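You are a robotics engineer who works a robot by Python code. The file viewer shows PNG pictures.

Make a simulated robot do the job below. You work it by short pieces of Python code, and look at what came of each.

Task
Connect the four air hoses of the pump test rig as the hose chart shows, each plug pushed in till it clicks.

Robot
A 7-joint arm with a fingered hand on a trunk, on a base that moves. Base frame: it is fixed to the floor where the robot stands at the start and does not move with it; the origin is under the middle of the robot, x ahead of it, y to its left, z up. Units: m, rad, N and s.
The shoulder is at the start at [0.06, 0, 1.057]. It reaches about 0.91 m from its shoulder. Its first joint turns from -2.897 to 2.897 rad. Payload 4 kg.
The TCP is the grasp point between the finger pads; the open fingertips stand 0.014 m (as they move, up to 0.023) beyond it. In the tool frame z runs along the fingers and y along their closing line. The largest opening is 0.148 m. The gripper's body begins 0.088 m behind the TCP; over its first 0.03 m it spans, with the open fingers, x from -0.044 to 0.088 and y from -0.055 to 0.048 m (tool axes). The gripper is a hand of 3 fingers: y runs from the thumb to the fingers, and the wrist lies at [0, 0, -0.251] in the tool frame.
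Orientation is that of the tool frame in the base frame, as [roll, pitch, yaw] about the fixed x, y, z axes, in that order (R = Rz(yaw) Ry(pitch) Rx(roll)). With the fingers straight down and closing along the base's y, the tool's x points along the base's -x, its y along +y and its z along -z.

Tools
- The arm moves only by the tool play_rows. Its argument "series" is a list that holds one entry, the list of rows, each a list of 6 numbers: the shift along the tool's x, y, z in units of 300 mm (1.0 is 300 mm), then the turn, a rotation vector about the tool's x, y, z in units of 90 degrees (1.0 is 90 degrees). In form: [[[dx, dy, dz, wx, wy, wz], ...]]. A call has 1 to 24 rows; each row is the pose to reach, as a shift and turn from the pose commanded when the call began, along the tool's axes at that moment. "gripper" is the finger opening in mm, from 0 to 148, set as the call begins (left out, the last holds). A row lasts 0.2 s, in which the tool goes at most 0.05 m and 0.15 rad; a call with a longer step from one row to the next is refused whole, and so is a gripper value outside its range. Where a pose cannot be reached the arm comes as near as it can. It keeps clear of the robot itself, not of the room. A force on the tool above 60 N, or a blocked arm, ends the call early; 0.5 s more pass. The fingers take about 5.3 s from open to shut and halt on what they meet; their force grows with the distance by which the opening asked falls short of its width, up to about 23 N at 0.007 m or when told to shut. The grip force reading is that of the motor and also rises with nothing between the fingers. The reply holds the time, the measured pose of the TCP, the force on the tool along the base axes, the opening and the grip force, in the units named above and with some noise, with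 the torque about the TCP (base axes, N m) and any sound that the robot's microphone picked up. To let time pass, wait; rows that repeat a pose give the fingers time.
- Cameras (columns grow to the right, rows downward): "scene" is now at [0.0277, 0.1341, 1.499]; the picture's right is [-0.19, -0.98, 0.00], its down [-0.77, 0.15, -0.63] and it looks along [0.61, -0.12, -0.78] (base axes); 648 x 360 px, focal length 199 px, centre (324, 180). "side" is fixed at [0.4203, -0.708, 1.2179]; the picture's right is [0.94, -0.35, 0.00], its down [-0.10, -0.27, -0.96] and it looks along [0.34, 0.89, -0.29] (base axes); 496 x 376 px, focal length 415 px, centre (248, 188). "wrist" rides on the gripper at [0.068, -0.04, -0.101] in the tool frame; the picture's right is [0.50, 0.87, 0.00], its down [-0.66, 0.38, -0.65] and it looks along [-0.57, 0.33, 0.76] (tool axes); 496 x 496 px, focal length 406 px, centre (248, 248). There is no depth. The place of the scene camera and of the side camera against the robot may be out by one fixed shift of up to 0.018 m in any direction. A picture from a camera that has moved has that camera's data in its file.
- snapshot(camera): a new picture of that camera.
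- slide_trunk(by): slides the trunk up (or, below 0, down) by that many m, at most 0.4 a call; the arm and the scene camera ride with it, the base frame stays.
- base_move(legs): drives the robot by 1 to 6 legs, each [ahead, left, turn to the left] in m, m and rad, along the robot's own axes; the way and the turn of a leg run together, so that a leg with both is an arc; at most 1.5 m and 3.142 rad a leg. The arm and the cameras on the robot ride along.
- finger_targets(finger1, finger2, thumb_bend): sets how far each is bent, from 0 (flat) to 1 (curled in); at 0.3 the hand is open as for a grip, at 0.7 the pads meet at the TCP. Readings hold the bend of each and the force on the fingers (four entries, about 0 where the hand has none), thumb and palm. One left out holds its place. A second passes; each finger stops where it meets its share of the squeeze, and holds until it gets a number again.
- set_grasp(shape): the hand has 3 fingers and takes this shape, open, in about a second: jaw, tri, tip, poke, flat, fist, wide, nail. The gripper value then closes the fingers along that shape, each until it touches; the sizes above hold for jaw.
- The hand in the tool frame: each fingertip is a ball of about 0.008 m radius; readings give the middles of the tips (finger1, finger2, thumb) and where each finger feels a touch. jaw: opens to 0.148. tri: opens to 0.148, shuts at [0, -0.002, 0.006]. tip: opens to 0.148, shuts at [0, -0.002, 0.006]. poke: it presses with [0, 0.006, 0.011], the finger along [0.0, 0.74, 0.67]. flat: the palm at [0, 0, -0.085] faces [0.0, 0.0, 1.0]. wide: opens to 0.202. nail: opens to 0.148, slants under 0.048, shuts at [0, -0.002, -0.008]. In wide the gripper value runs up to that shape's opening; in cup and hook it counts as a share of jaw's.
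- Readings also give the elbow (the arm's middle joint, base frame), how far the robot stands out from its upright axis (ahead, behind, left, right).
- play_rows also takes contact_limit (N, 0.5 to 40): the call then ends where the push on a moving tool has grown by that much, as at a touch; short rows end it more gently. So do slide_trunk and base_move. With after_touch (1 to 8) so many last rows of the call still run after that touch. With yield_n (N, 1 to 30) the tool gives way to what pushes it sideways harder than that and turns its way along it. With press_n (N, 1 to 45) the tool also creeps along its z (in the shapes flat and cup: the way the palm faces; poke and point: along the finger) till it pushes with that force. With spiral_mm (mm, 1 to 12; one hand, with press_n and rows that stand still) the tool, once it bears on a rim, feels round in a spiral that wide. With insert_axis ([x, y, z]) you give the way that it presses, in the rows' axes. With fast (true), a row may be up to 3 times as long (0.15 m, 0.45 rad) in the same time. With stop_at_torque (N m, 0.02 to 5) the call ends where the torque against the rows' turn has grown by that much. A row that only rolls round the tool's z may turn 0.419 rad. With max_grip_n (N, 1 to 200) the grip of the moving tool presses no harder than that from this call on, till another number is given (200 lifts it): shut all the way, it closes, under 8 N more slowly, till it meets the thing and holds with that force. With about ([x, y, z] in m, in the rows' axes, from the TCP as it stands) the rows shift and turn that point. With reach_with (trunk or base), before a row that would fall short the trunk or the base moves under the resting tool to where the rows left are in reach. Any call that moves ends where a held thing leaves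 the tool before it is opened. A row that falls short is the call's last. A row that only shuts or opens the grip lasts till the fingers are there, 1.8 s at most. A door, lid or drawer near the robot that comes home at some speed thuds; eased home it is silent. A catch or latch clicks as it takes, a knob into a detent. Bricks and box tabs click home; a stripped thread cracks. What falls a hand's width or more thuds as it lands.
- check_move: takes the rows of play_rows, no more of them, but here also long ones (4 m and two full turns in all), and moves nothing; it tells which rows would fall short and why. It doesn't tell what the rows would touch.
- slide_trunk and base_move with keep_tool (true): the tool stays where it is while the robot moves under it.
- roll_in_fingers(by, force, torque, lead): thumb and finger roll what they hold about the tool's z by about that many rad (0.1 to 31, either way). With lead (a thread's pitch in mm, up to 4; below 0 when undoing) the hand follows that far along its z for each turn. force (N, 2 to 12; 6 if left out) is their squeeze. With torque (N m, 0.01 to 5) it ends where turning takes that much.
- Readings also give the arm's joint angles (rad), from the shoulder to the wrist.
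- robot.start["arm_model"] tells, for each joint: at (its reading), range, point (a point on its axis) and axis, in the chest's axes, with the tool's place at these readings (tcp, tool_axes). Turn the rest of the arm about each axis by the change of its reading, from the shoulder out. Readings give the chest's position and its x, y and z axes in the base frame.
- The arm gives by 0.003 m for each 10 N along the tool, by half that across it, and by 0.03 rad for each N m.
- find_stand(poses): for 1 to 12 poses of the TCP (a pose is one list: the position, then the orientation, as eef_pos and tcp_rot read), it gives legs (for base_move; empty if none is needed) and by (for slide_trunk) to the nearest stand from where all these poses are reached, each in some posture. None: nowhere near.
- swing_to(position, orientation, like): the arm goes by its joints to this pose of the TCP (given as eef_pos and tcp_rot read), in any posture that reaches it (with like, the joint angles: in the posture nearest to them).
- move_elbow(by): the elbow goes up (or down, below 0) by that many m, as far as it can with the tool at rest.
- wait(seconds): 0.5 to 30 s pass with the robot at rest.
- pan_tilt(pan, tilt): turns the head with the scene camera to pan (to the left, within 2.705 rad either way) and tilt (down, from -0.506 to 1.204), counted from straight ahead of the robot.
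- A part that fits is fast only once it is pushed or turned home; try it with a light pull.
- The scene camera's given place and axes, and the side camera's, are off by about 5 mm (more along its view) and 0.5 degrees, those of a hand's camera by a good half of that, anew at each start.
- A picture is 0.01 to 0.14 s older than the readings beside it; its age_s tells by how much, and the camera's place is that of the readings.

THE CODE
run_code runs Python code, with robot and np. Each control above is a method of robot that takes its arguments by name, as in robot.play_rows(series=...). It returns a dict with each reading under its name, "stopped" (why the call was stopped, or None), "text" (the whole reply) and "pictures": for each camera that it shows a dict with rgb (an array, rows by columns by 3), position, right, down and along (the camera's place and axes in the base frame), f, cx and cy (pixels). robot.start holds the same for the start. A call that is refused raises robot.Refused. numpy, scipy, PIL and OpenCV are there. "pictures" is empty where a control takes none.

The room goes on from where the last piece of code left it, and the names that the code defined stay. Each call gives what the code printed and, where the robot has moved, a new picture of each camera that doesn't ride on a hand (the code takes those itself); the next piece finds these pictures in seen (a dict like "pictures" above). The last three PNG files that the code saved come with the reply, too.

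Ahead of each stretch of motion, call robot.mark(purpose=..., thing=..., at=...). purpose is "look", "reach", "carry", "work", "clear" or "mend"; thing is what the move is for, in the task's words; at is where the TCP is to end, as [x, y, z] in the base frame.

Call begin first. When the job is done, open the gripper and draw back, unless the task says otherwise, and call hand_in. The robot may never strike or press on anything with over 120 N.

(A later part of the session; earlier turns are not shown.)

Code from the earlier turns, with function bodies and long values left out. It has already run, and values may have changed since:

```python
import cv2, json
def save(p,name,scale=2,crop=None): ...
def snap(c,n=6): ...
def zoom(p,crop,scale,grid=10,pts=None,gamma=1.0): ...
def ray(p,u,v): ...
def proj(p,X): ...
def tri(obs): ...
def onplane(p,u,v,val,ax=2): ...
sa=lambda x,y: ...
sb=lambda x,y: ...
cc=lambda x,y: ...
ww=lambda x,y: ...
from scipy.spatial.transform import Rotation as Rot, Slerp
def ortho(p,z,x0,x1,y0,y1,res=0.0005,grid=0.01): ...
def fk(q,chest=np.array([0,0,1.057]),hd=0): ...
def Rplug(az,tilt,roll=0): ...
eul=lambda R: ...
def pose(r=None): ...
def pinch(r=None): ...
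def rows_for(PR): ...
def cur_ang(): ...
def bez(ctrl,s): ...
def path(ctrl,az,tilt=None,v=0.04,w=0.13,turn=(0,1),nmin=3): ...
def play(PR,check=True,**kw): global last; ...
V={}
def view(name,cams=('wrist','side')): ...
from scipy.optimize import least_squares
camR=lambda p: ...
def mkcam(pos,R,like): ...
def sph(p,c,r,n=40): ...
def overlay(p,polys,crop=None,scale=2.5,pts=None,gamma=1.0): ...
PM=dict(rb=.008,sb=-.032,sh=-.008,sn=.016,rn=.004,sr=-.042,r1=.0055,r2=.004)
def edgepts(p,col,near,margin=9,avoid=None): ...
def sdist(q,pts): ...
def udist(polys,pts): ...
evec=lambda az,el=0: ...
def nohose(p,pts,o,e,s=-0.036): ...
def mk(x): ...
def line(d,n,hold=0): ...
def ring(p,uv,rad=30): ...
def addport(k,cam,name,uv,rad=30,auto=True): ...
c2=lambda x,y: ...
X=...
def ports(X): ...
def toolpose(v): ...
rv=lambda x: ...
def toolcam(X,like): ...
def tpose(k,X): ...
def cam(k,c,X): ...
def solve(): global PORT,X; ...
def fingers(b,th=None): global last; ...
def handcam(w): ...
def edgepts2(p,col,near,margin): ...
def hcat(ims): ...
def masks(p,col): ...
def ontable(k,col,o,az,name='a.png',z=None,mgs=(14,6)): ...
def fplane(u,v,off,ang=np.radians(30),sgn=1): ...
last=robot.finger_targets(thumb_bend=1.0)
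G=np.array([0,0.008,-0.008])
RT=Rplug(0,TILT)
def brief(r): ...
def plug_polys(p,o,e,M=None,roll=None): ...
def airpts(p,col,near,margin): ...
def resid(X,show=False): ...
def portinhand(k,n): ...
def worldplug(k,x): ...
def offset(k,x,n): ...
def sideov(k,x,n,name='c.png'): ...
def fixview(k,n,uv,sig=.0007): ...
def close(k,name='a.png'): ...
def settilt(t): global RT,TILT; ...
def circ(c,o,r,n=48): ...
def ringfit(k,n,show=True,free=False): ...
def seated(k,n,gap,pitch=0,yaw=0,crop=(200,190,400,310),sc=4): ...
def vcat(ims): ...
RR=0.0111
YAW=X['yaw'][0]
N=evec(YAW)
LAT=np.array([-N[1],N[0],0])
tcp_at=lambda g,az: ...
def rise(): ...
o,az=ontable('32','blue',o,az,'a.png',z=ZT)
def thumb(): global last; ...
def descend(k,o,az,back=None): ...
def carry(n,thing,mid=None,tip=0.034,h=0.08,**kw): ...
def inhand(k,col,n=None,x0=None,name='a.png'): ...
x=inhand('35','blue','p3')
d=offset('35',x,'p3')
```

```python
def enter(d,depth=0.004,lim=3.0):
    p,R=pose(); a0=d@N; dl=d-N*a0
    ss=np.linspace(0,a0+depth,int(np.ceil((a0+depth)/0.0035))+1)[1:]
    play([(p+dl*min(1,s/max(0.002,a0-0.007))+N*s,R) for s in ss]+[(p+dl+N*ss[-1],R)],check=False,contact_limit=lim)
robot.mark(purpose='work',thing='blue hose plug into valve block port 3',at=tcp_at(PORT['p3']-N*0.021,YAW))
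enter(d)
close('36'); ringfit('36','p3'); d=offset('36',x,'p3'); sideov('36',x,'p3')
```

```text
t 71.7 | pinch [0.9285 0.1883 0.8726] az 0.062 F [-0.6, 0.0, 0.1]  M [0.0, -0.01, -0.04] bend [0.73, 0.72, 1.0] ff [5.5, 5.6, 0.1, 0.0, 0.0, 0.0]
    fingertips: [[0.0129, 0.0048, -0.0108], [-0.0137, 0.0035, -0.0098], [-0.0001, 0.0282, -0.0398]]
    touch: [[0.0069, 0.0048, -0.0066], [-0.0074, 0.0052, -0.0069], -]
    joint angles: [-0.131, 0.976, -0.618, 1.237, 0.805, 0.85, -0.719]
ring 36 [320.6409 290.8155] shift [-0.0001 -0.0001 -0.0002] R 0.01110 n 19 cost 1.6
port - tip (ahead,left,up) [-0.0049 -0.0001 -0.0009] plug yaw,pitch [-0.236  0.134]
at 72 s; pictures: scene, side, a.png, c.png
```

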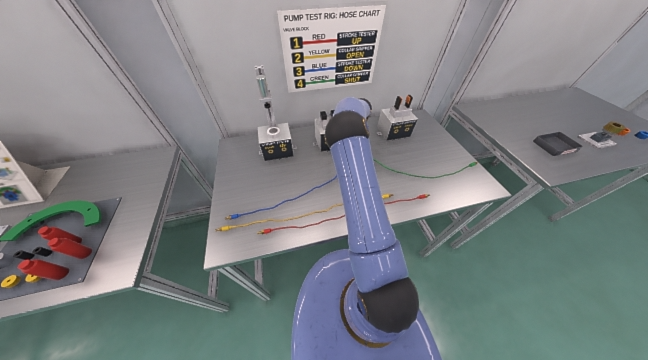

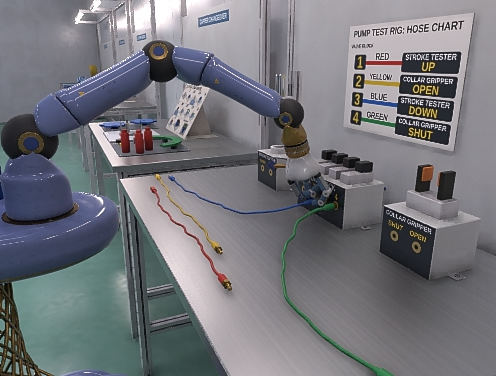

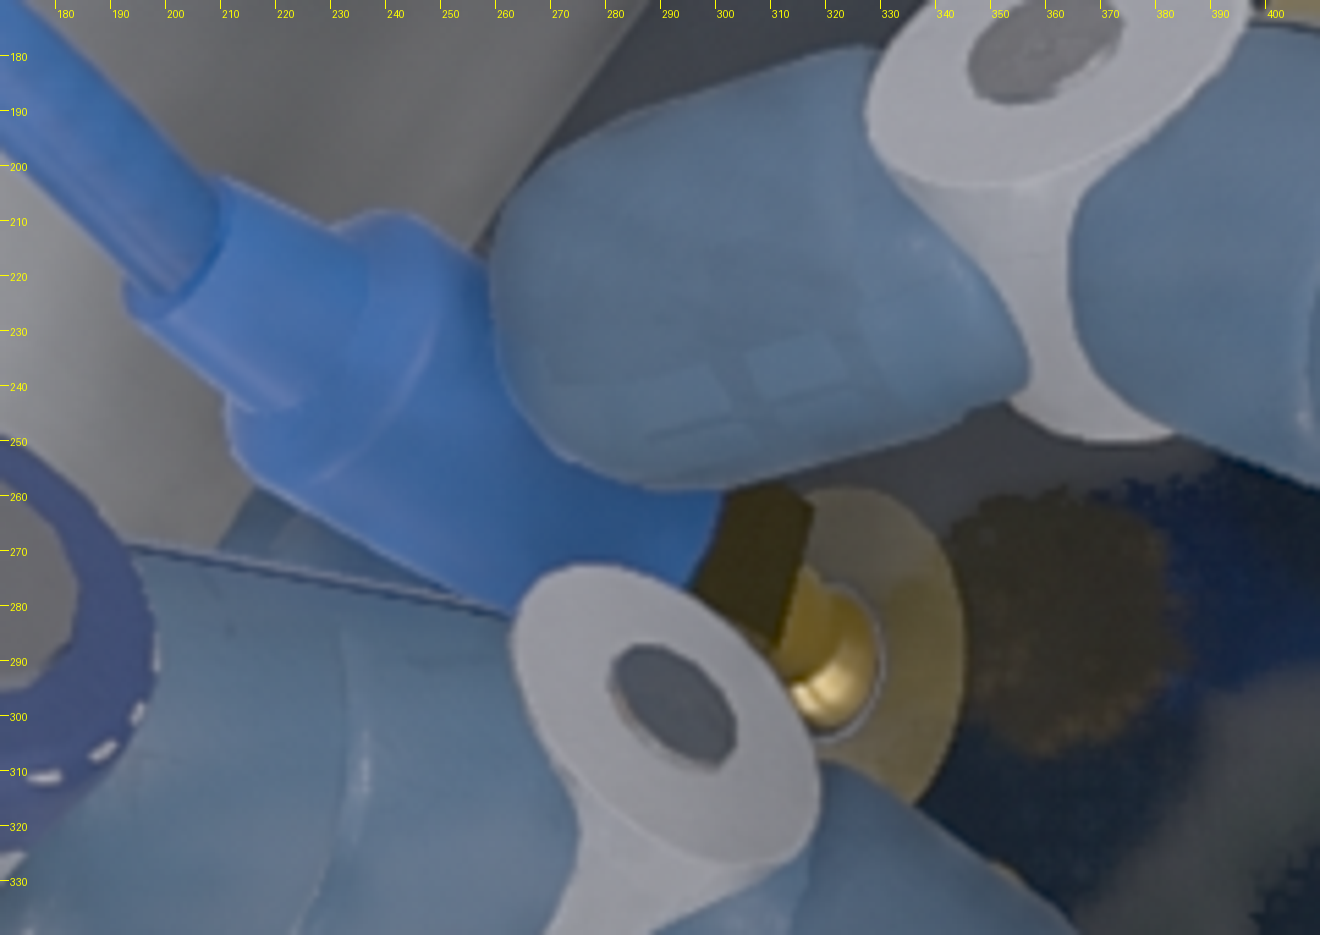

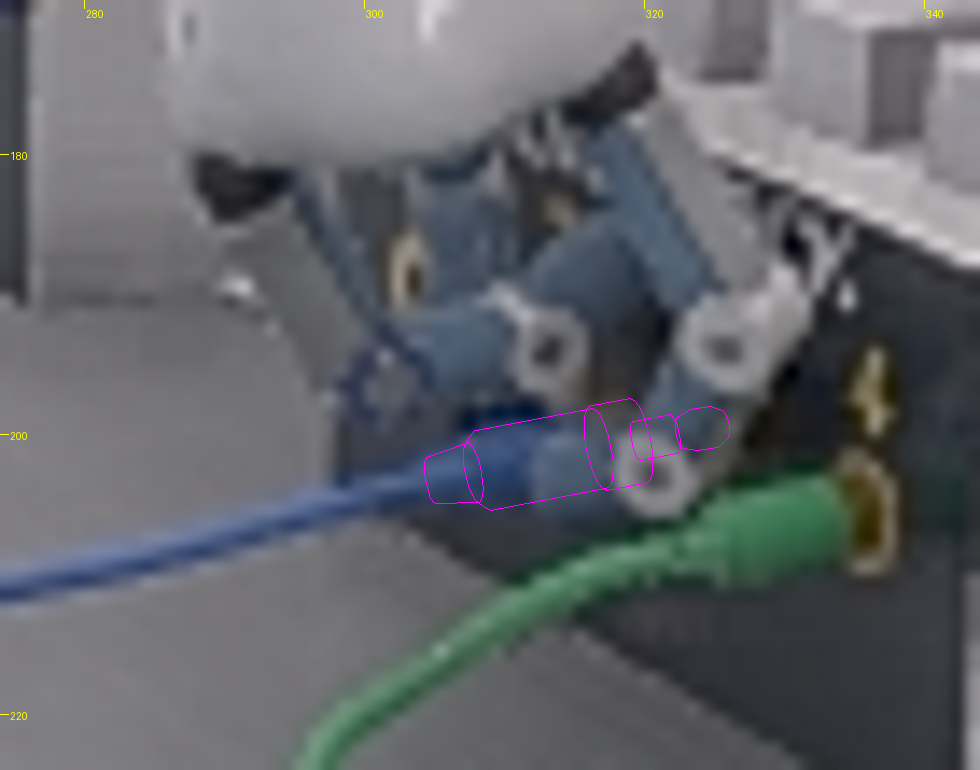

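```python
def straighten(k,x,n,depth=0.0075,tilt=29,over=0.1):
    mid=((np.array(V[k]['r']['fingertips'])[:2]-G)@RT.T).mean(0); e=evec(x[3],x[4]); s=(mid[0]-x[0])/e[0]; q=x[:3]+e*s; L=PM['sn']-s
    qt=RT.T@q+G; p,R=tpose(k,X); q0=p+R@qt; dq=PORT[n]-N*(L-depth)-q0; dq=dq+over*LAT*(dq@LAT); print('L %.4f move'%L,[round(float(z),4) for z in (dq@N,dq@LAT,dq[2])])
    p,R0=pose(); c=p+R0@qt; w=Rot.from_matrix(Rplug(YAW,np.radians(tilt))@R.T).as_rotvec(); PR=[]
    for u in (0.15,0.4,0.65,0.87,1):
        Q=rv(w*u)@R0; PR.append((c+dq*u-Q@qt,Q))
    play(PR,check=False); settilt(tilt); return qt,L
qt,L=straighten('36',x,'p3')
close('37'); ringfit('37','p3'); sideov('37',None,'p3')
def qoff(k,qt,n):
    p,R=tpose(k,X); d=PORT[n]-p-R@qt; print('port - pinch point',np.array([d@N,d@LAT,d[2]])); return d
qoff('37',qt,'p3'); seated('37','p3',0.0095,crop=(170,180,400,320),sc=5).save('b.png')
```

```text
L 0.0375 move [0.0012, -0.0098, 0.0041]
t 73.1 | pinch [0.9281 0.1788 0.8781] az 0.071 F [-0.2, 0.9, -1.4]  M [-0.01, -0.01, 0.0] bend [0.73, 0.72, 1.0] ff [6.9, 5.9, 0.0, 0.0, 0.0, 0.0]
    fingertips: [[0.0144, 0.0045, -0.0107], [-0.0134, 0.0041, -0.0102], [-0.0001, 0.0282, -0.0398]]
    touch: [[0.0073, 0.0038, -0.0061], [-0.0067, 0.0035, -0.0057], -]
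    joint angles: [-0.059, 0.86, -0.471, 1.452, 0.967, 0.567, -0.993]
ring 37 [323.9139 249.2584] shift [-0.0001 -0.0003  0.0001] R 0.01110 n 30 cost 2.9
port - pinch point [ 0.0316  0.0004 -0.0008]
at 73 s; pictures: scene, side, a.png, c.png, b.png
```

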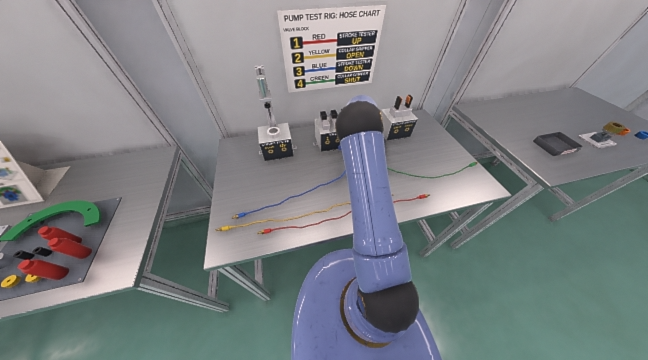

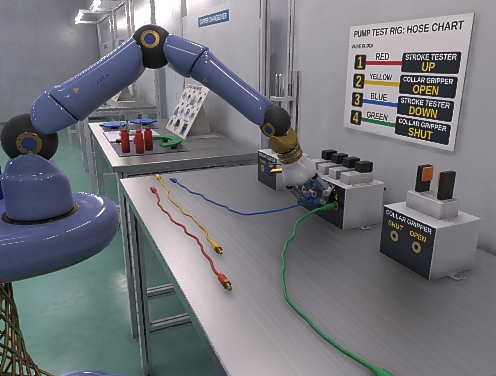

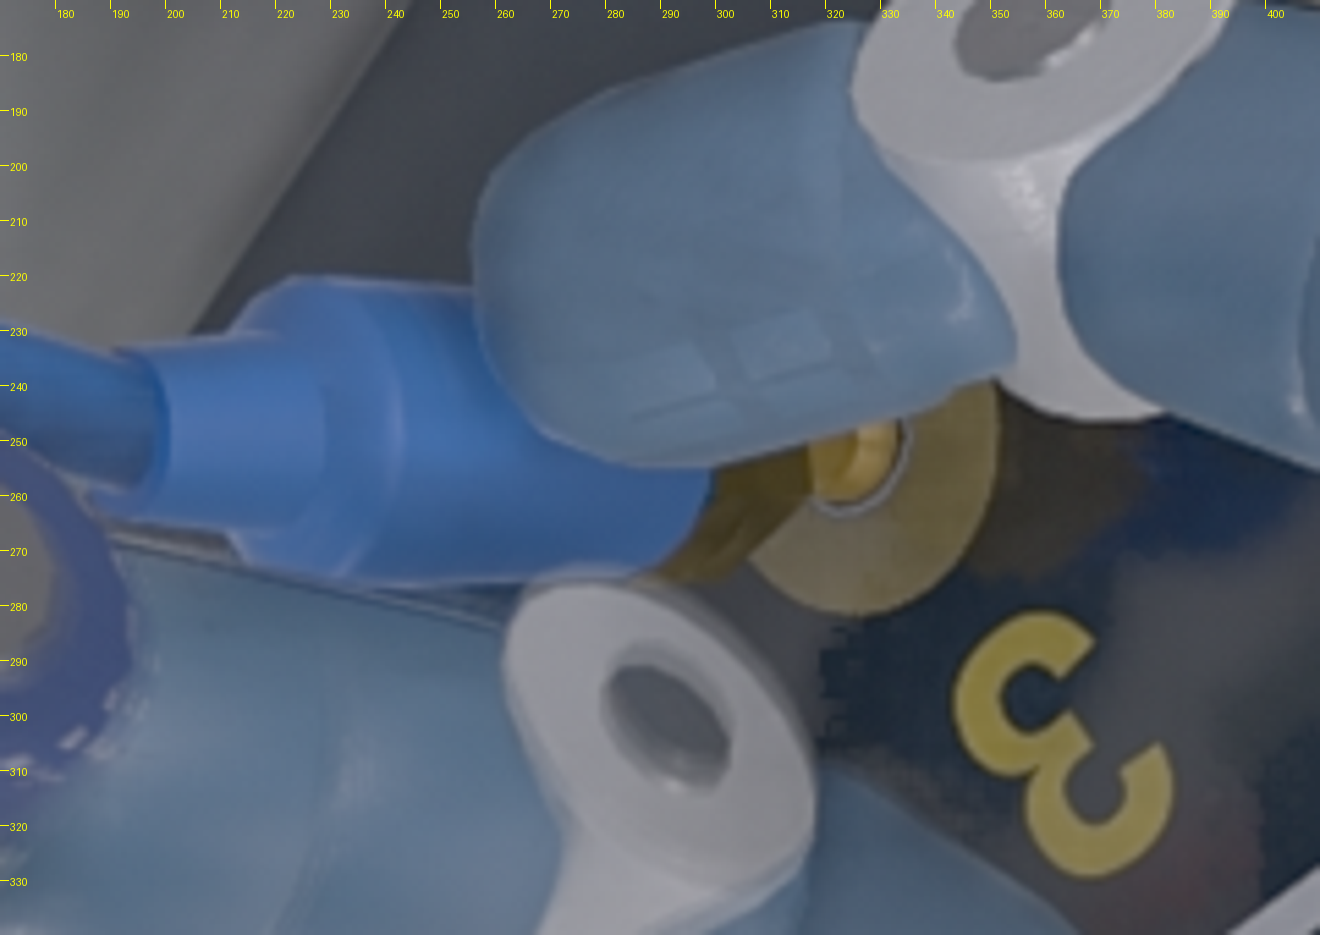

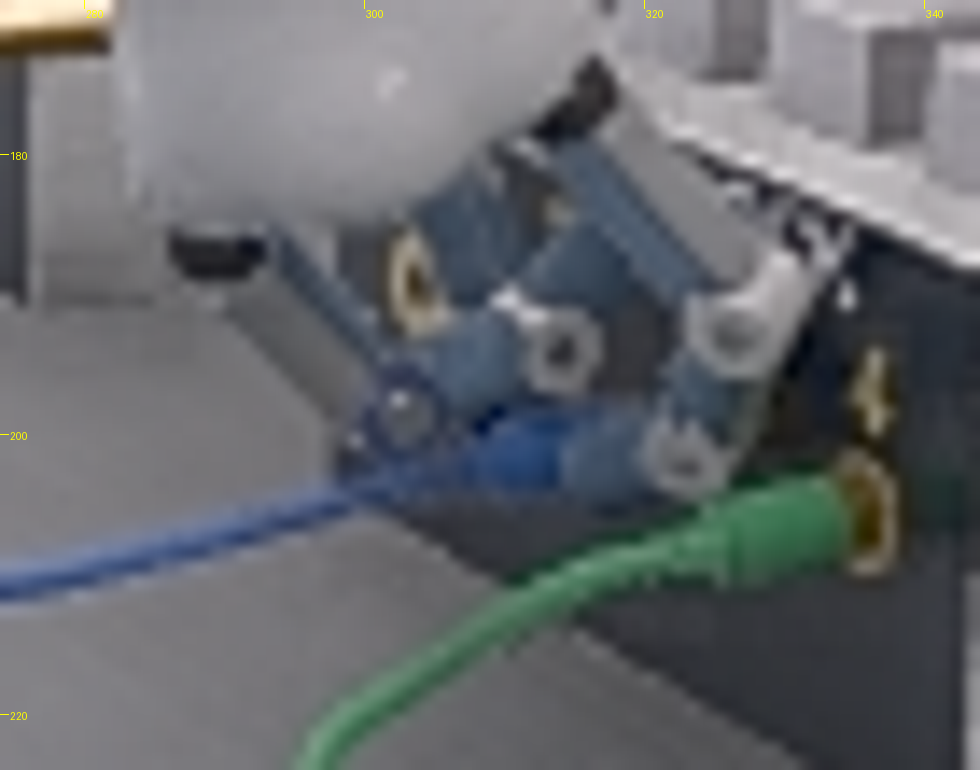

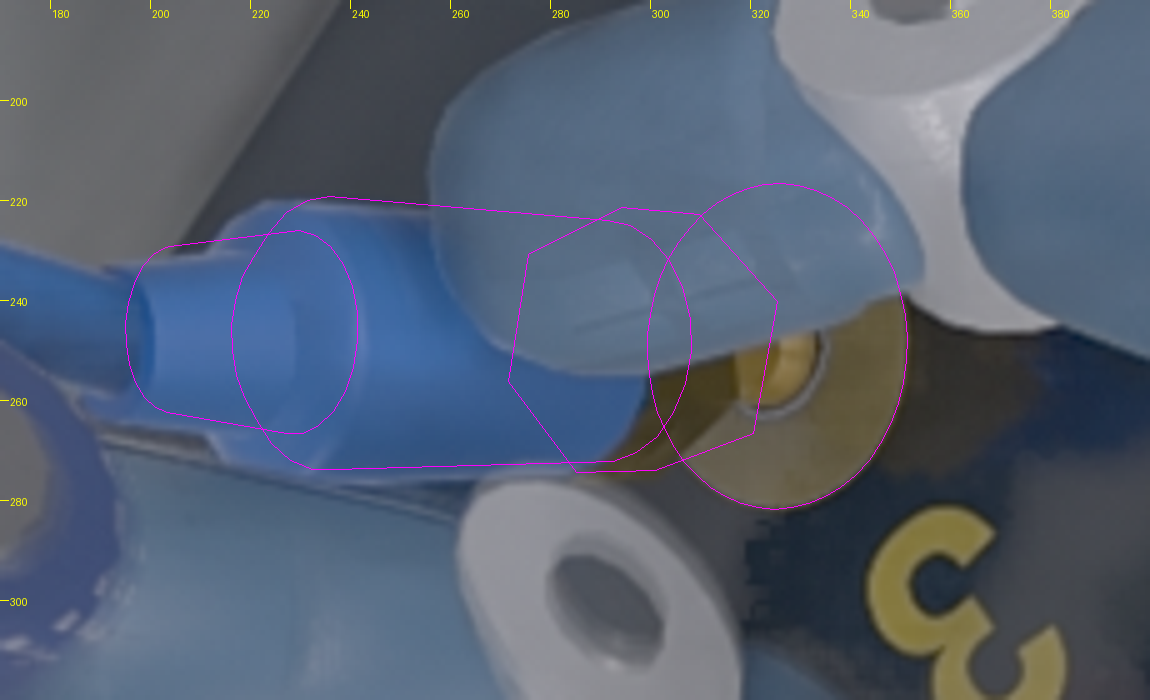

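```python
play(line(N*0.0115+[0,0,-0.0005],5,1),check=False,contact_limit=8.0)
view('38'); ringfit('38','p3'); qoff('38',qt,'p3'); ringfit('23','p4')
vcat([seated('38','p3',0.008,crop=(170,190,400,310),sc=5),seated('23','p4',0.008,crop=(170,190,400,310),sc=5)]).save('b.png')
```

```text
t 74.8 | pinch [0.9397 0.18   0.8767] az 0.071 F [-4.5, 0.5, -1.3]  M [-0.01, -0.03, 0.01] bend [0.73, 0.73, 1.0] ff [6.5, 5.8, 0.0, 0.0, 0.0, 0.1]
    fingertips: [[0.0144, 0.0036, -0.0111], [-0.0134, 0.0028, -0.0105], [-0.0001, 0.0282, -0.0398]]
    touch: [[0.007, 0.0037, -0.0058], [-0.0068, 0.0031, -0.0061], -]
    joint angles: [-0.063, 0.894, -0.482, 1.395, 0.951, 0.59, -0.955]
ring 38 [303.1687 252.9113] shift [-0.0001  0.0001 -0.0003] R 0.01110 n 18 cost 3.3
port - pinch point [0.0196 0.0004 0.001 ]
ring 23 [292.201  247.0826] shift [0.0001 0.0003 0.0004] R 0.01110 n 18 cost 1.7
at 75 s; pictures: scene, side, b.png
```

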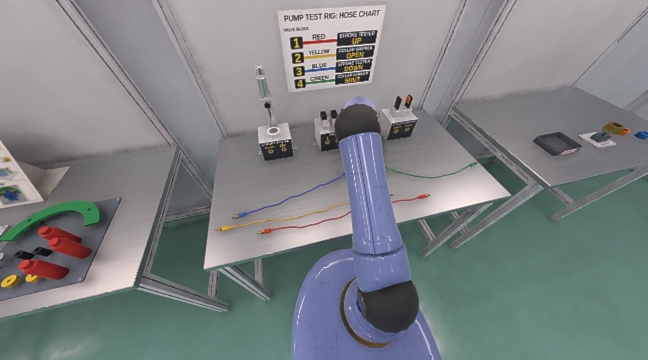

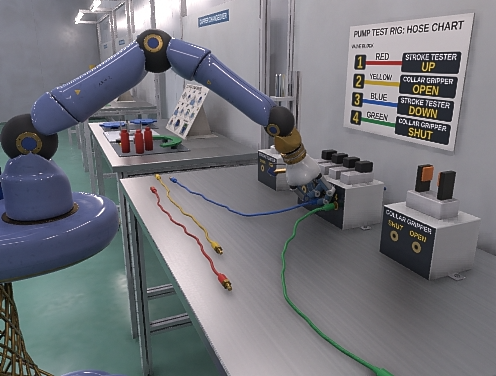

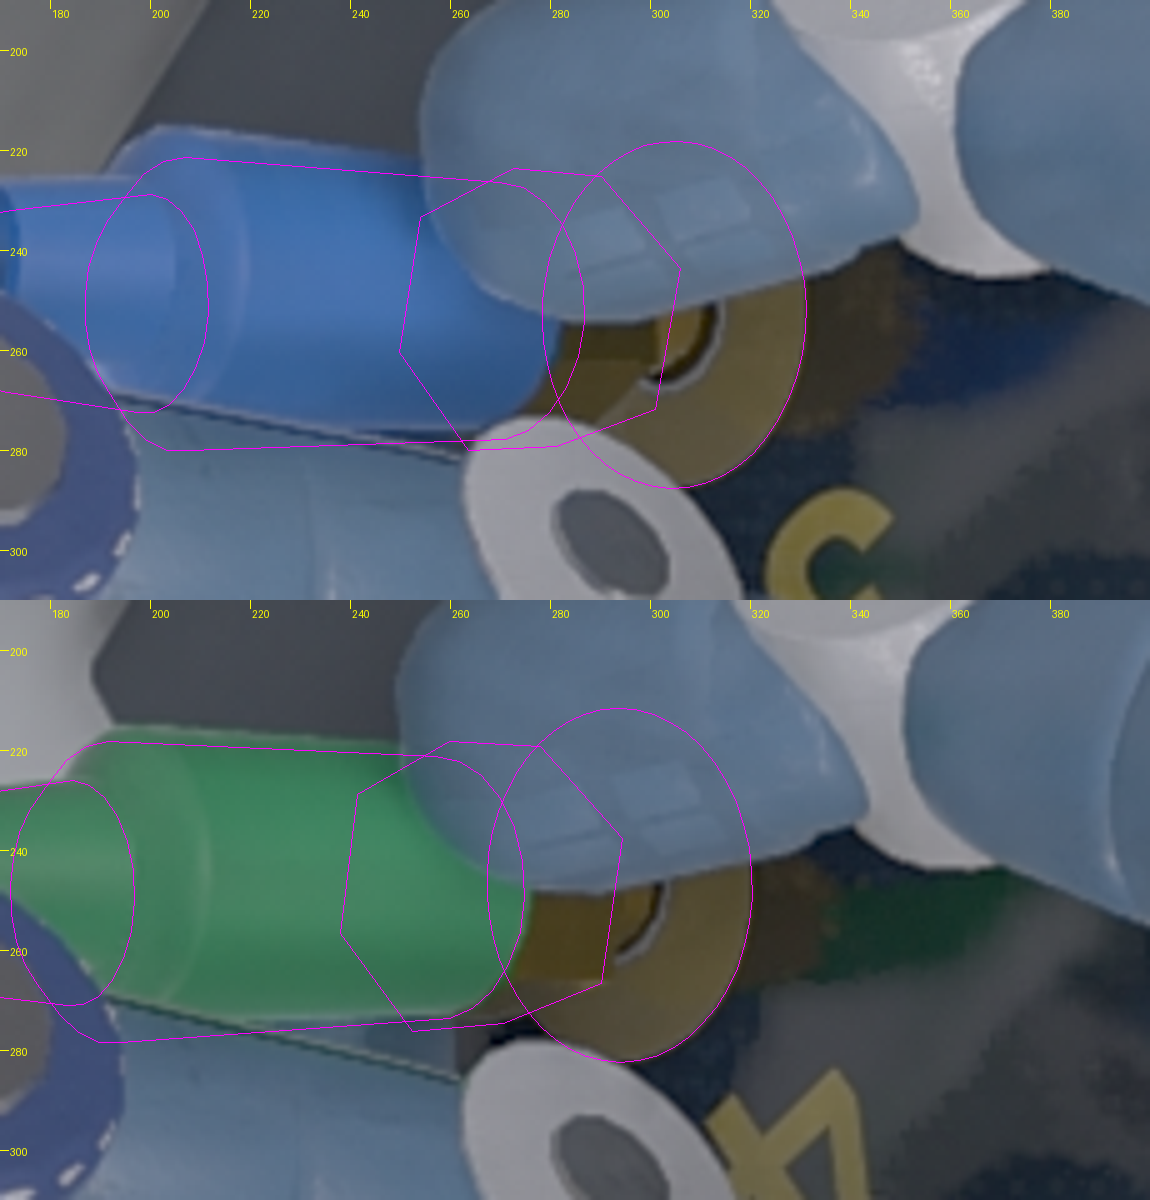

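```python
play(line(-N*0.011+[0,0,0.0005],4,0),check=False,max_grip_n=1)
view('39'); ringfit('39','p3'); qoff('39',qt,'p3')
seated('39','p3',0.008,crop=(170,190,400,310),sc=5).save('b.png')
```

```text
t 76.0 | pinch [0.9287 0.179  0.8781] az 0.071 F [1.9, 0.3, -0.7]  M [0.0, -0.02, 0.02] bend [0.72, 0.72, 1.0] ff [2.5, 2.1, 0.0, 0.0, 0.1, 0.0]
    fingertips: [[0.0142, 0.0054, -0.0098], [-0.0145, 0.0052, -0.0097], [0.0, 0.0272, -0.0402]]
    touch: [[0.0079, 0.0052, -0.0051], [-0.0071, 0.0043, -0.005], -]
    joint angles: [-0.075, 0.866, -0.496, 1.452, 0.993, 0.579, -1.005]
ring 39 [324.0877 250.4342] shift [-0.0002 -0.0005  0.0005] R 0.01110 n 30 cost 2.3
port - pinch point [ 0.0312  0.0005 -0.0002]
at 76 s; pictures: scene, side, b.png
```

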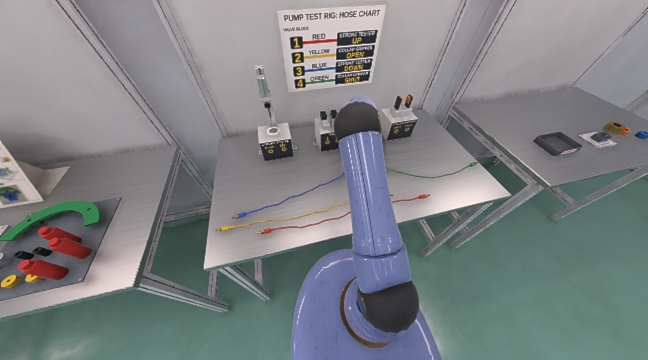

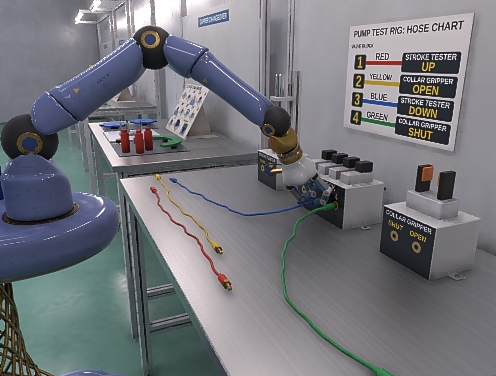

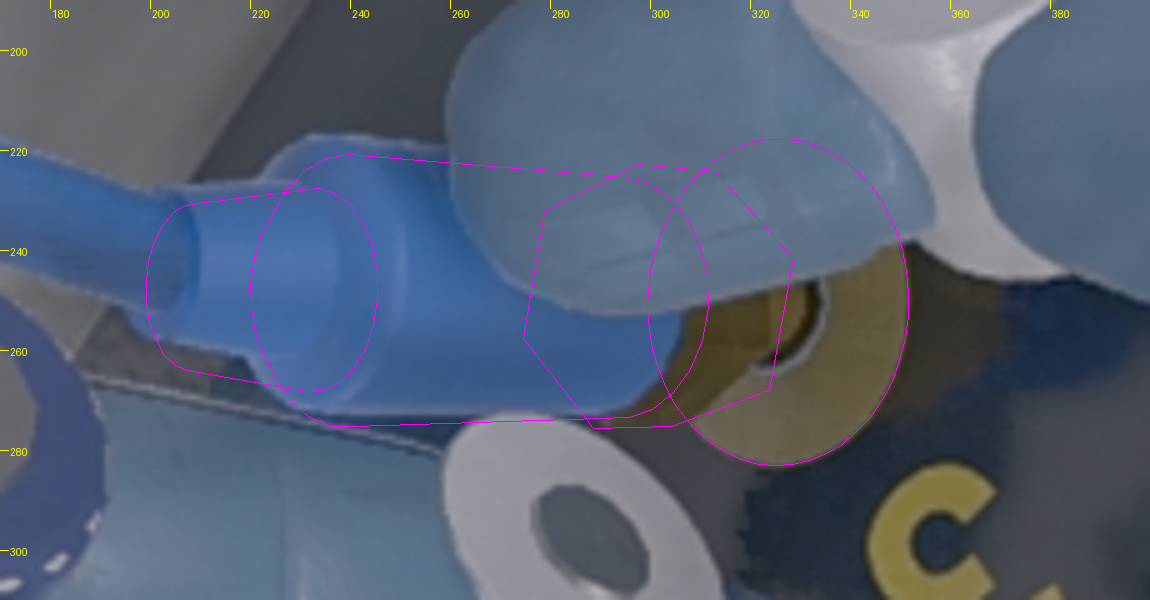

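```python
play(line(-N*0.0165,4,0),check=False)
play(line([0,0,-0.0025],1),check=False,max_grip_n=200)
fingers(1.0)
view('40'); ringfit('40','p3'); qoff('40',np.mean(last['fingertips'][:2],0),'p3')
seated('40','p3',0.009,crop=(170,190,400,310),sc=5).save('b.png'); sideov('40',None,'p3')
```

```text
t 77.4 | pinch [0.9123 0.1782 0.8786] az 0.072 F [-0.1, 0.0, -0.8]  M [-0.01, -0.01, -0.04] bend [0.74, 0.74, 1.0] ff [0.5, 0.0, 0.0, 0.0, 0.0, 0.0]
    fingertips: [[0.0122, 0.0042, -0.0123], [-0.012, 0.003, -0.0122], [0.0, 0.0272, -0.0402]]
    touch: [[0.0048, 0.0049, -0.0042], -, -]
    joint angles: [-0.066, 0.82, -0.475, 1.529, 1.005, 0.546, -1.054]
    stopped in row 4: the held thing left the tool; the commanded pose is now the measured one
t 78.1 | pinch [0.912  0.1779 0.8759] az 0.070 F [-0.8, 0.7, 0.4]  M [-0.01, 0.01, 0.0] bend [0.74, 0.74, 1.0] ff [1.1, 0.2, 0.0, 0.0, 0.0, 0.1]
    fingertips: [[0.0122, 0.0042, -0.0123], [-0.012, 0.003, -0.0122], [0.0004, 0.0266, -0.0409]]
    touch: [[0.0049, 0.0051, -0.005], -, -]
    joint angles: [-0.065, 0.824, -0.469, 1.531, 1.011, 0.541, -1.059]
t 79.2 | pinch [0.9128 0.1789 0.8763] az 0.072 F [1.5, 1.4, 2.9] [-0.36, 0.55, 3.06] M [0.0, 0.0, -0.02] bend [0.74, 0.75, 1.0] ff [11.1, 10.6, 0.1, 0.0, 0.1, 0.0]
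    fingertips: [[0.011, 0.0018, -0.0102], [-0.0104, 0.001, -0.0121], [-0.0004, 0.0276, -0.0396]]
    touch: [[0.0038, 0.0029, -0.0039], [-0.0033, 0.002, -0.0052], -]
    joint angles: [-0.065, 0.822, -0.469, 1.531, 1.009, 0.543, -1.059]
grip 11.0 0.0254
ring 40 [351.7967 253.5558] shift [-0.0002 -0.0003 -0.    ] R 0.01110 n 27 cost 2.6
port - pinch point [ 0.0503 -0.0005 -0.0014]
at 79 s; pictures: scene, side, b.png, c.png
```

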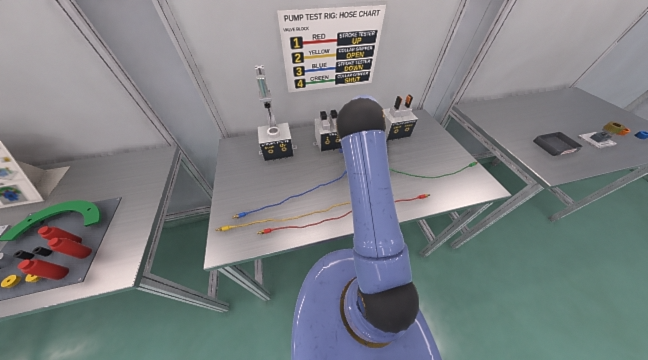

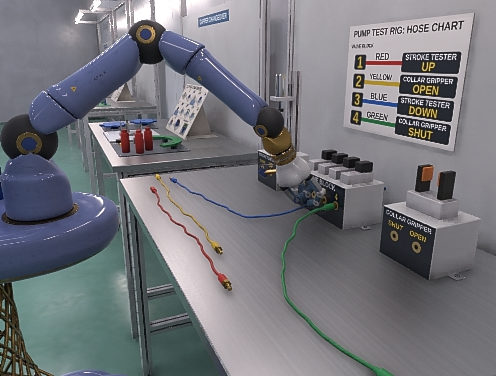

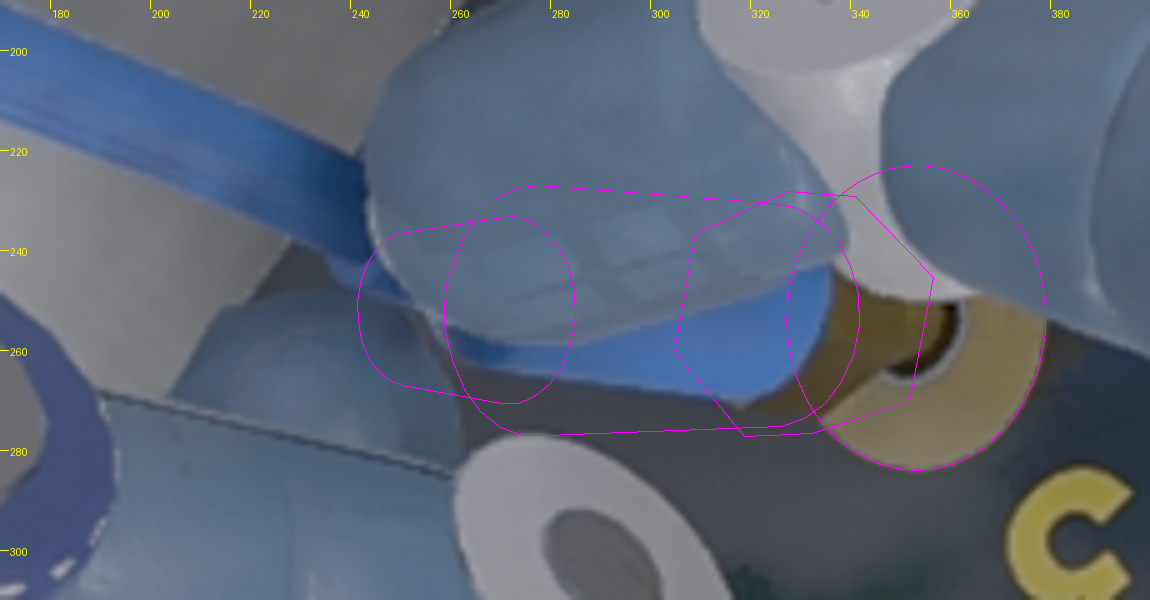

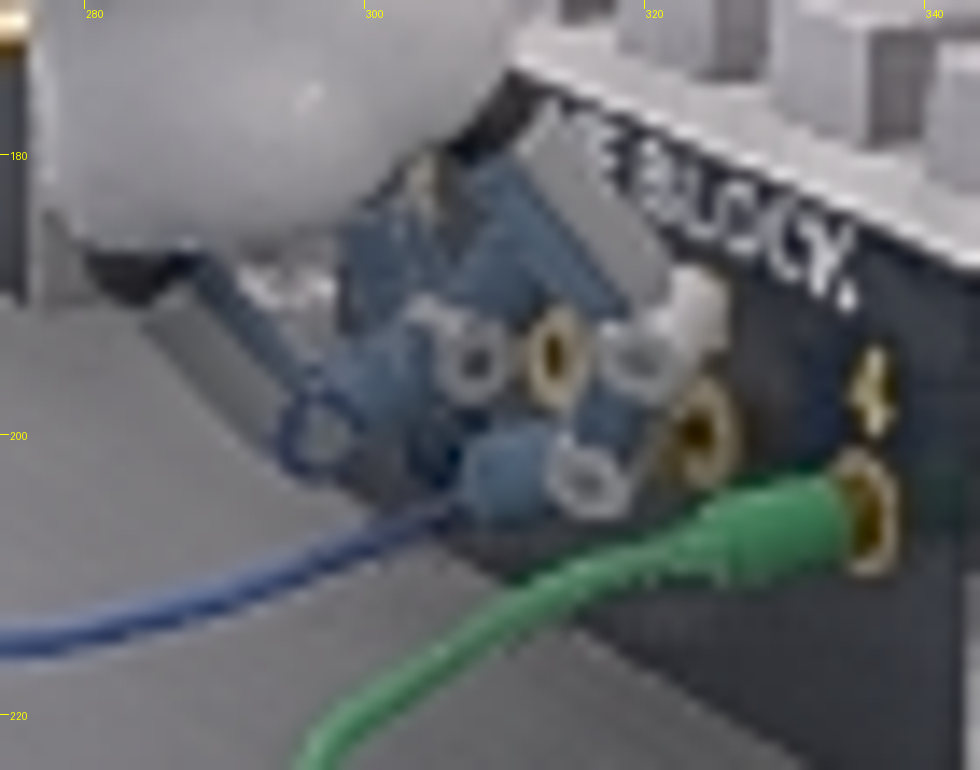

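```python
p,R=pose()
play([(p+N*a+[0,0,z],R) for a,z in ((0.001,0.0025),(0.003,0.0045),(0.006,0.0045),(0.009,0.0045),(0.012,0.0045),(0.015,0.0045))],check=False,contact_limit=16)
view('41'); ringfit('41','p3'); qoff('41',np.mean(last['fingertips'][:2],0),'p3')
seated('41','p3',0.0075,crop=(170,190,400,310),sc=5).save('b.png'); sideov('41',None,'p3')
```

```text
t 80.7 | pinch [0.9165 0.1777 0.8819] az 0.072 F [-2.2, -0.4, 0.8]  M [-0.04, -0.03, 0.05] bend [0.78, 0.77, 1.0] ff [0.0, 0.1, 0.0, 0.1, 0.0, 0.1]
    fingertips: [[0.0058, -0.0003, -0.0141], [-0.0066, 0.001, -0.015], [-0.0004, 0.0276, -0.0396]]
    joint angles: [-0.072, 0.829, -0.482, 1.504, 0.993, 0.56, -1.031]
    stopped in row 4: the held thing left the tool; the commanded pose is now the measured one
ring 41 [338.1758 244.5153] shift [ 0.0002  0.0008 -0.0003] R 0.01110 n 20 cost 1.7
port - pinch point [ 0.0481  0.0003 -0.0079]
at 81 s; pictures: scene, side, b.png, c.png
```

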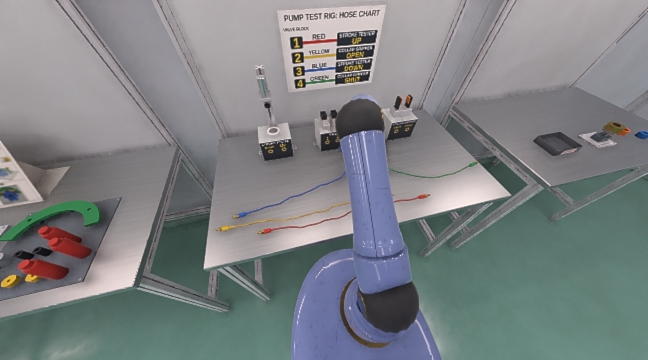

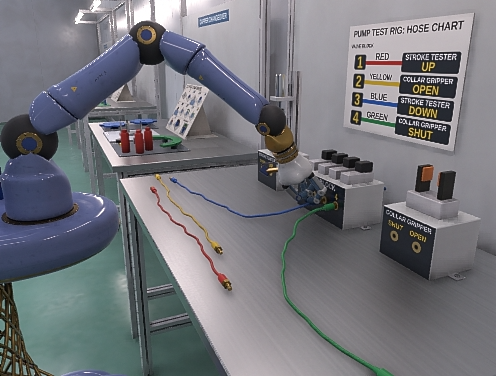

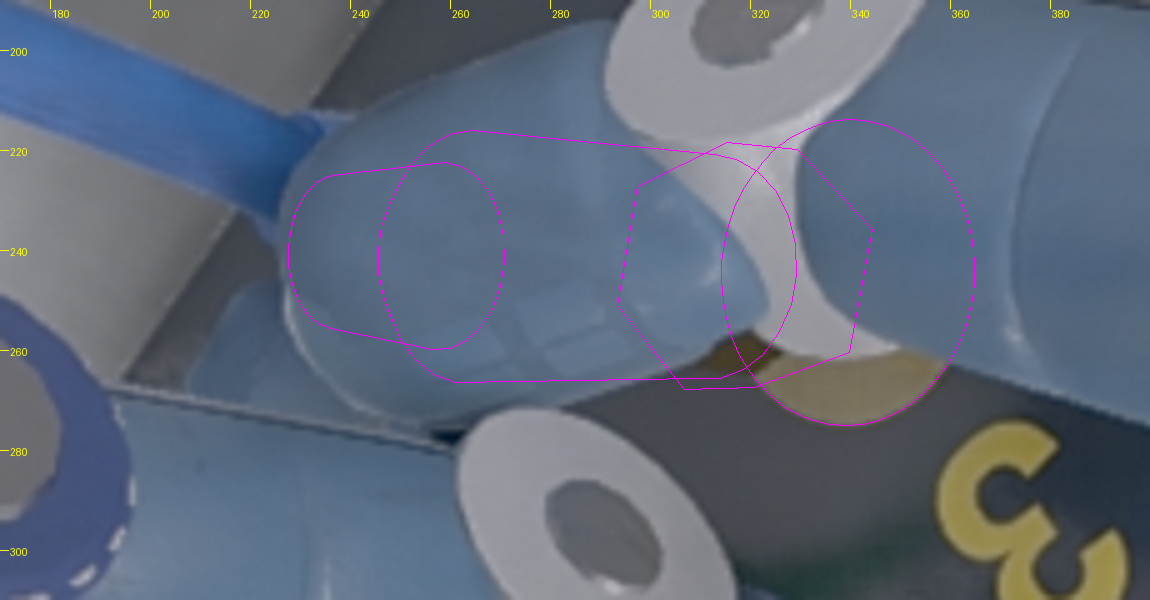

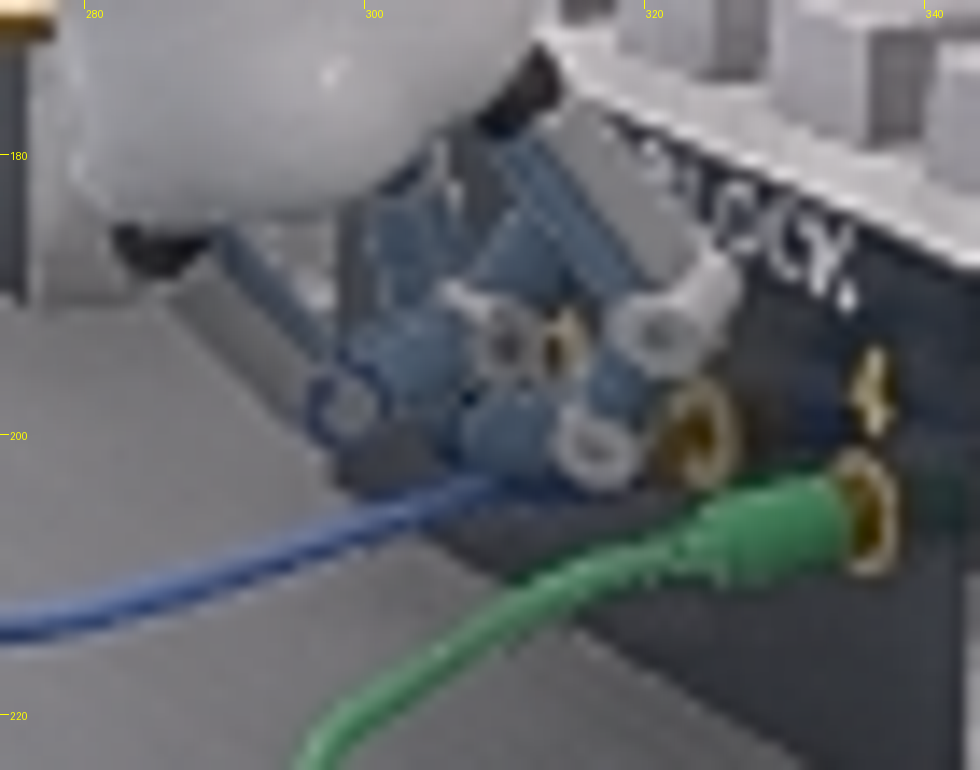

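```python
JT=np.array([0,0.003,0.007])
robot.mark(purpose='mend',thing='blue hose plug in valve block port 3',at=tcp_at(PORT['p3']-N*0.05+[0,0,0.0145],YAW))
d=qoff('41',JT,'p3')-N*0.0475+[0,0,-0.001]; print(d)
play(line(d,2,1),check=False)
fingers(0.64)
view('42'); ringfit('42','p3'); qoff('42',np.mean(last['fingertips'][:2],0),'p3')
seated('42','p3',0.0095,crop=(170,170,400,310),sc=5).save('b.png'); sideov('42',None,'p3')
```

```text
port - pinch point [ 0.0353 -0.0002  0.0096]
[-0.0121 -0.0009  0.0086]
t 81.6 | pinch [0.9061 0.1775 0.8894] az 0.072 F [-0.2, -0.2, 0.7]  M [-0.01, -0.04, 0.01] bend [0.77, 0.77, 1.0] ff [0.0, 0.1, 0.1, 0.0, 0.0, 0.1]
    fingertips: [[0.0058, -0.0003, -0.0141], [-0.0071, 0.0005, -0.014], [-0.0004, 0.0276, -0.0396]]
    joint angles: [-0.072, 0.787, -0.482, 1.555, 0.99, 0.553, -1.049]
t 82.9 | pinch [0.9058 0.1775 0.8895] az 0.072 F [-0.2, -0.2, -0.2] [-0.07, -0.07, 0.05] M [0.01, -0.02, -0.01] bend [0.7, 0.7, 1.0] ff [1.2, 0.0, 0.0, 0.0, 0.0, 0.0]
    fingertips: [[0.0119, 0.0068, 0.0001], [-0.0111, 0.0056, 0.0], [-0.0004, 0.0273, -0.0409]]
    touch: [[0.007, 0.0094, 0.0094], -, -]
    joint angles: [-0.072, 0.787, -0.482, 1.555, 0.988, 0.553, -1.049]
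grip 0.4 0.0331
ring 42 [345.7156 227.429 ] shift [-0.     -0.0008  0.0003] R 0.01110 n 19 cost 3.1
port - pinch point [ 0.0474  0.0002 -0.0068]
at 83 s; pictures: scene, side, b.png, c.png
```

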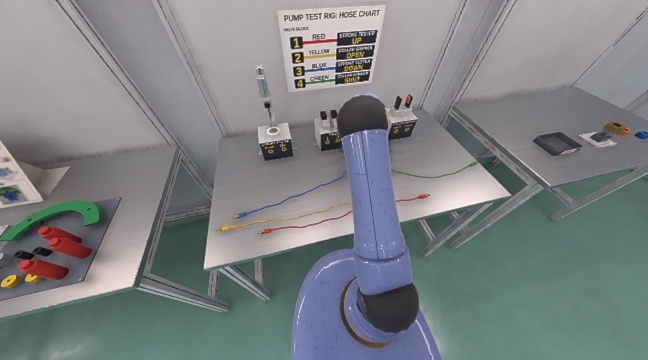

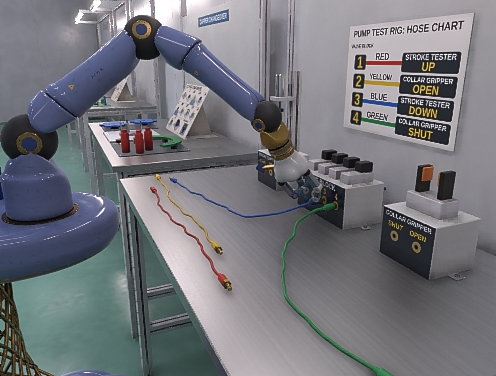

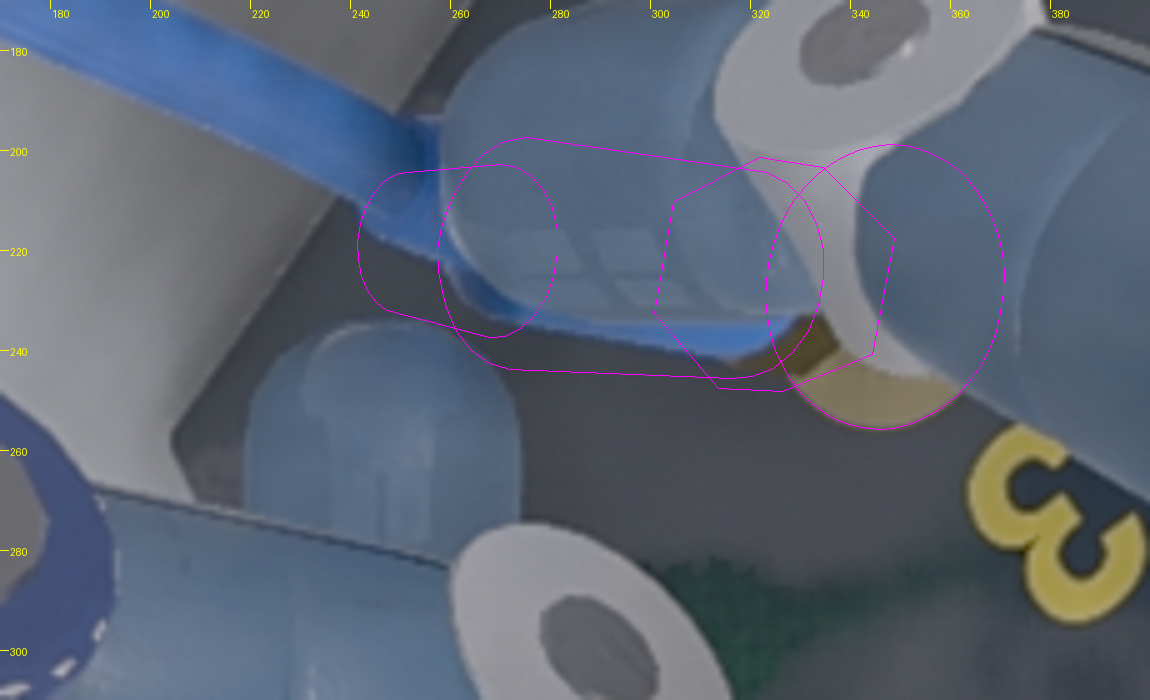

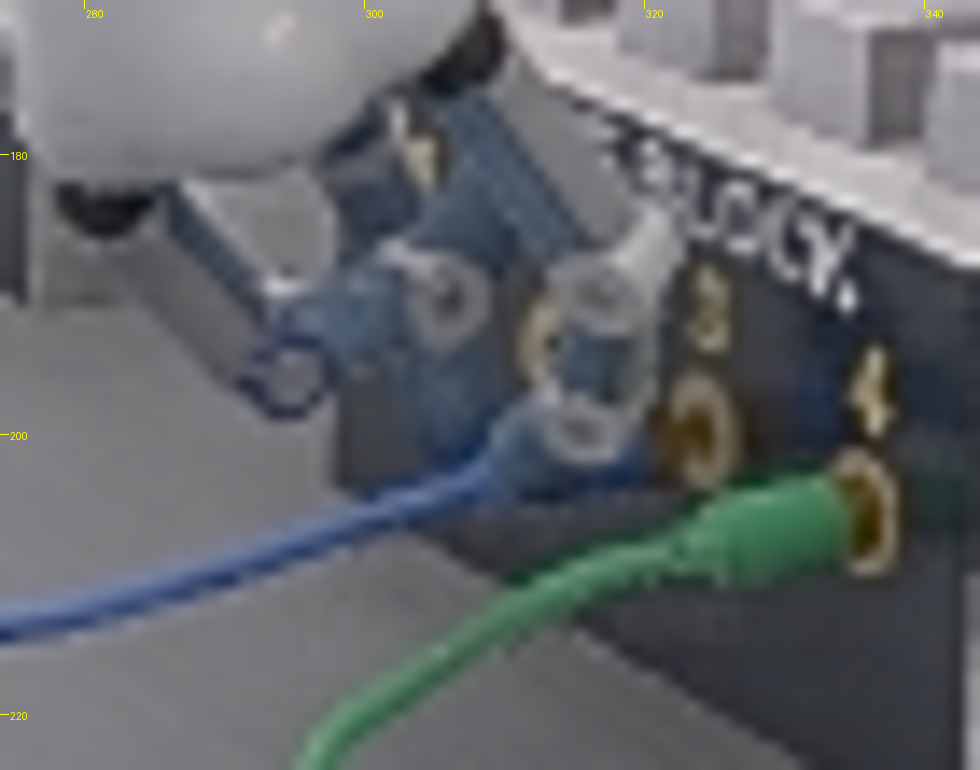

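```python
play(line(-N*0.0015+[0,0,-0.0015],1,1),check=False)
fingers(0.70)
view('43'); ringfit('43','p3'); d=qoff('43',np.mean(last['fingertips'][:2],0),'p3')
seated('43','p3',0.0095,crop=(170,170,400,310),sc=5).save('b.png'); sideov('43',None,'p3')
```

```text
t 83.8 | pinch [0.9048 0.1785 0.8863] az 0.072 F [-0.1, -0.2, 0.3]  M [0.0, -0.01, 0.02] bend [0.63, 0.64, 1.0] ff [0.1, 0.1, 0.0, 0.0, 0.0, 0.1]
    fingertips: [[0.018, 0.0108, 0.0074], [-0.0167, 0.009, 0.0056], [0.0, 0.0285, -0.0391]]
    joint angles: [-0.07, 0.785, -0.475, 1.564, 0.995, 0.545, -1.058]
t 85.1 | pinch [0.9032 0.1774 0.8868] az 0.072 F [-2.4, 0.6, 0.2] [-0.89, 0.26, 0.81] M [0.04, 0.02, 0.02] bend [0.67, 0.68, 1.0] ff [8.5, 6.4, 0.0, 0.0, 0.1, 0.0]
    fingertips: [[0.0107, 0.005, 0.0081], [-0.0086, 0.0037, 0.0081], [-0.0001, 0.0278, -0.0403]]
    touch: [[0.0063, 0.0067, 0.0102], [-0.0035, 0.0065, 0.01], -]
    joint angles: [-0.07, 0.785, -0.475, 1.566, 0.995, 0.546, -1.059]
grip 7.3 0.0403
Traceback (most recent call last):
  File "code58", line 4, in <module>
    view('43'); ringfit('43','p3'); d=qoff('43',np.mean(last['fingertips'][:2],0),'p3')
                ~~~~~~~^^^^^^^^^^^
  File "code43", line 20, in ringfit
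    s=least_squares(f,np.r_[X['n'+k],0],x_scale=.001,loss='cauchy' if span<8 else 'soft_l1',f_scale=1.5); f(s.x); rr=RR+s.x[6]
  File "code43", line 19, in f
    X['n'+k]=d[:6]; return np.r_[sdist(circ(cam(k,'wrist',X),PORT[n],RR+d[6]),pts)/.4,d[:6]/[.0007,.0007,.0007,.0015,.0015,.0015],d[6]/(.001 if free else 1e-5)]
                                 ~~~~~^^^^^^^^^^^^^^^^^^^^^^^^^^^^^^^^^^^^^^^^^^^^
  File "code10", line 25, in sdist
    w=pts[:,None]-a[None];t=np.clip((w*d).sum(2)/L,0,1);D=np.linalg.norm(w-t[...,None]*d,axis=2).min(1)
      ~~~~~~~~~~~^~~~~~~~
ValueError: operands could not be broadcast together with shapes (0,1) (1,48,2)
at 85 s; pictures: scene, side
```

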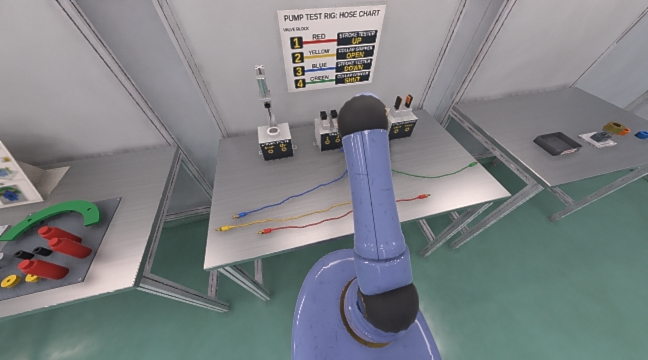

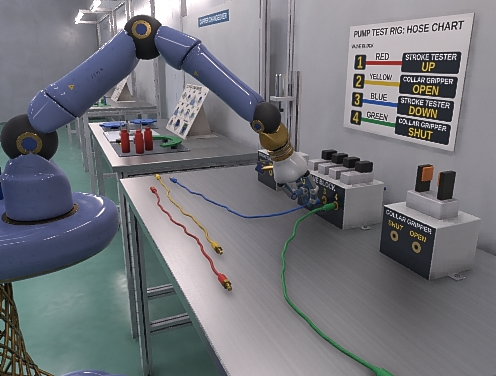

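```python
_rf=ringfit
def ringfit(k,n,**kw):
    try: return _rf(k,n,**kw)
    except ValueError: X['n'+k]=np.zeros(6); print('ring hidden')
ringfit('43','p3'); d=qoff('43',np.mean(last['fingertips'][:2],0),'p3'); print(last['touch'])
seated('43','p3',0.0095,crop=(170,160,400,300),sc=5).save('b.png'); sideov('43',None,'p3')
```

```text
ring hidden
port - pinch point [ 0.0481 -0.001   0.0042]
[[0.0063, 0.0067, 0.0102], [-0.0035, 0.0065, 0.01], None]
at 85 s; pictures: b.png, c.png
```

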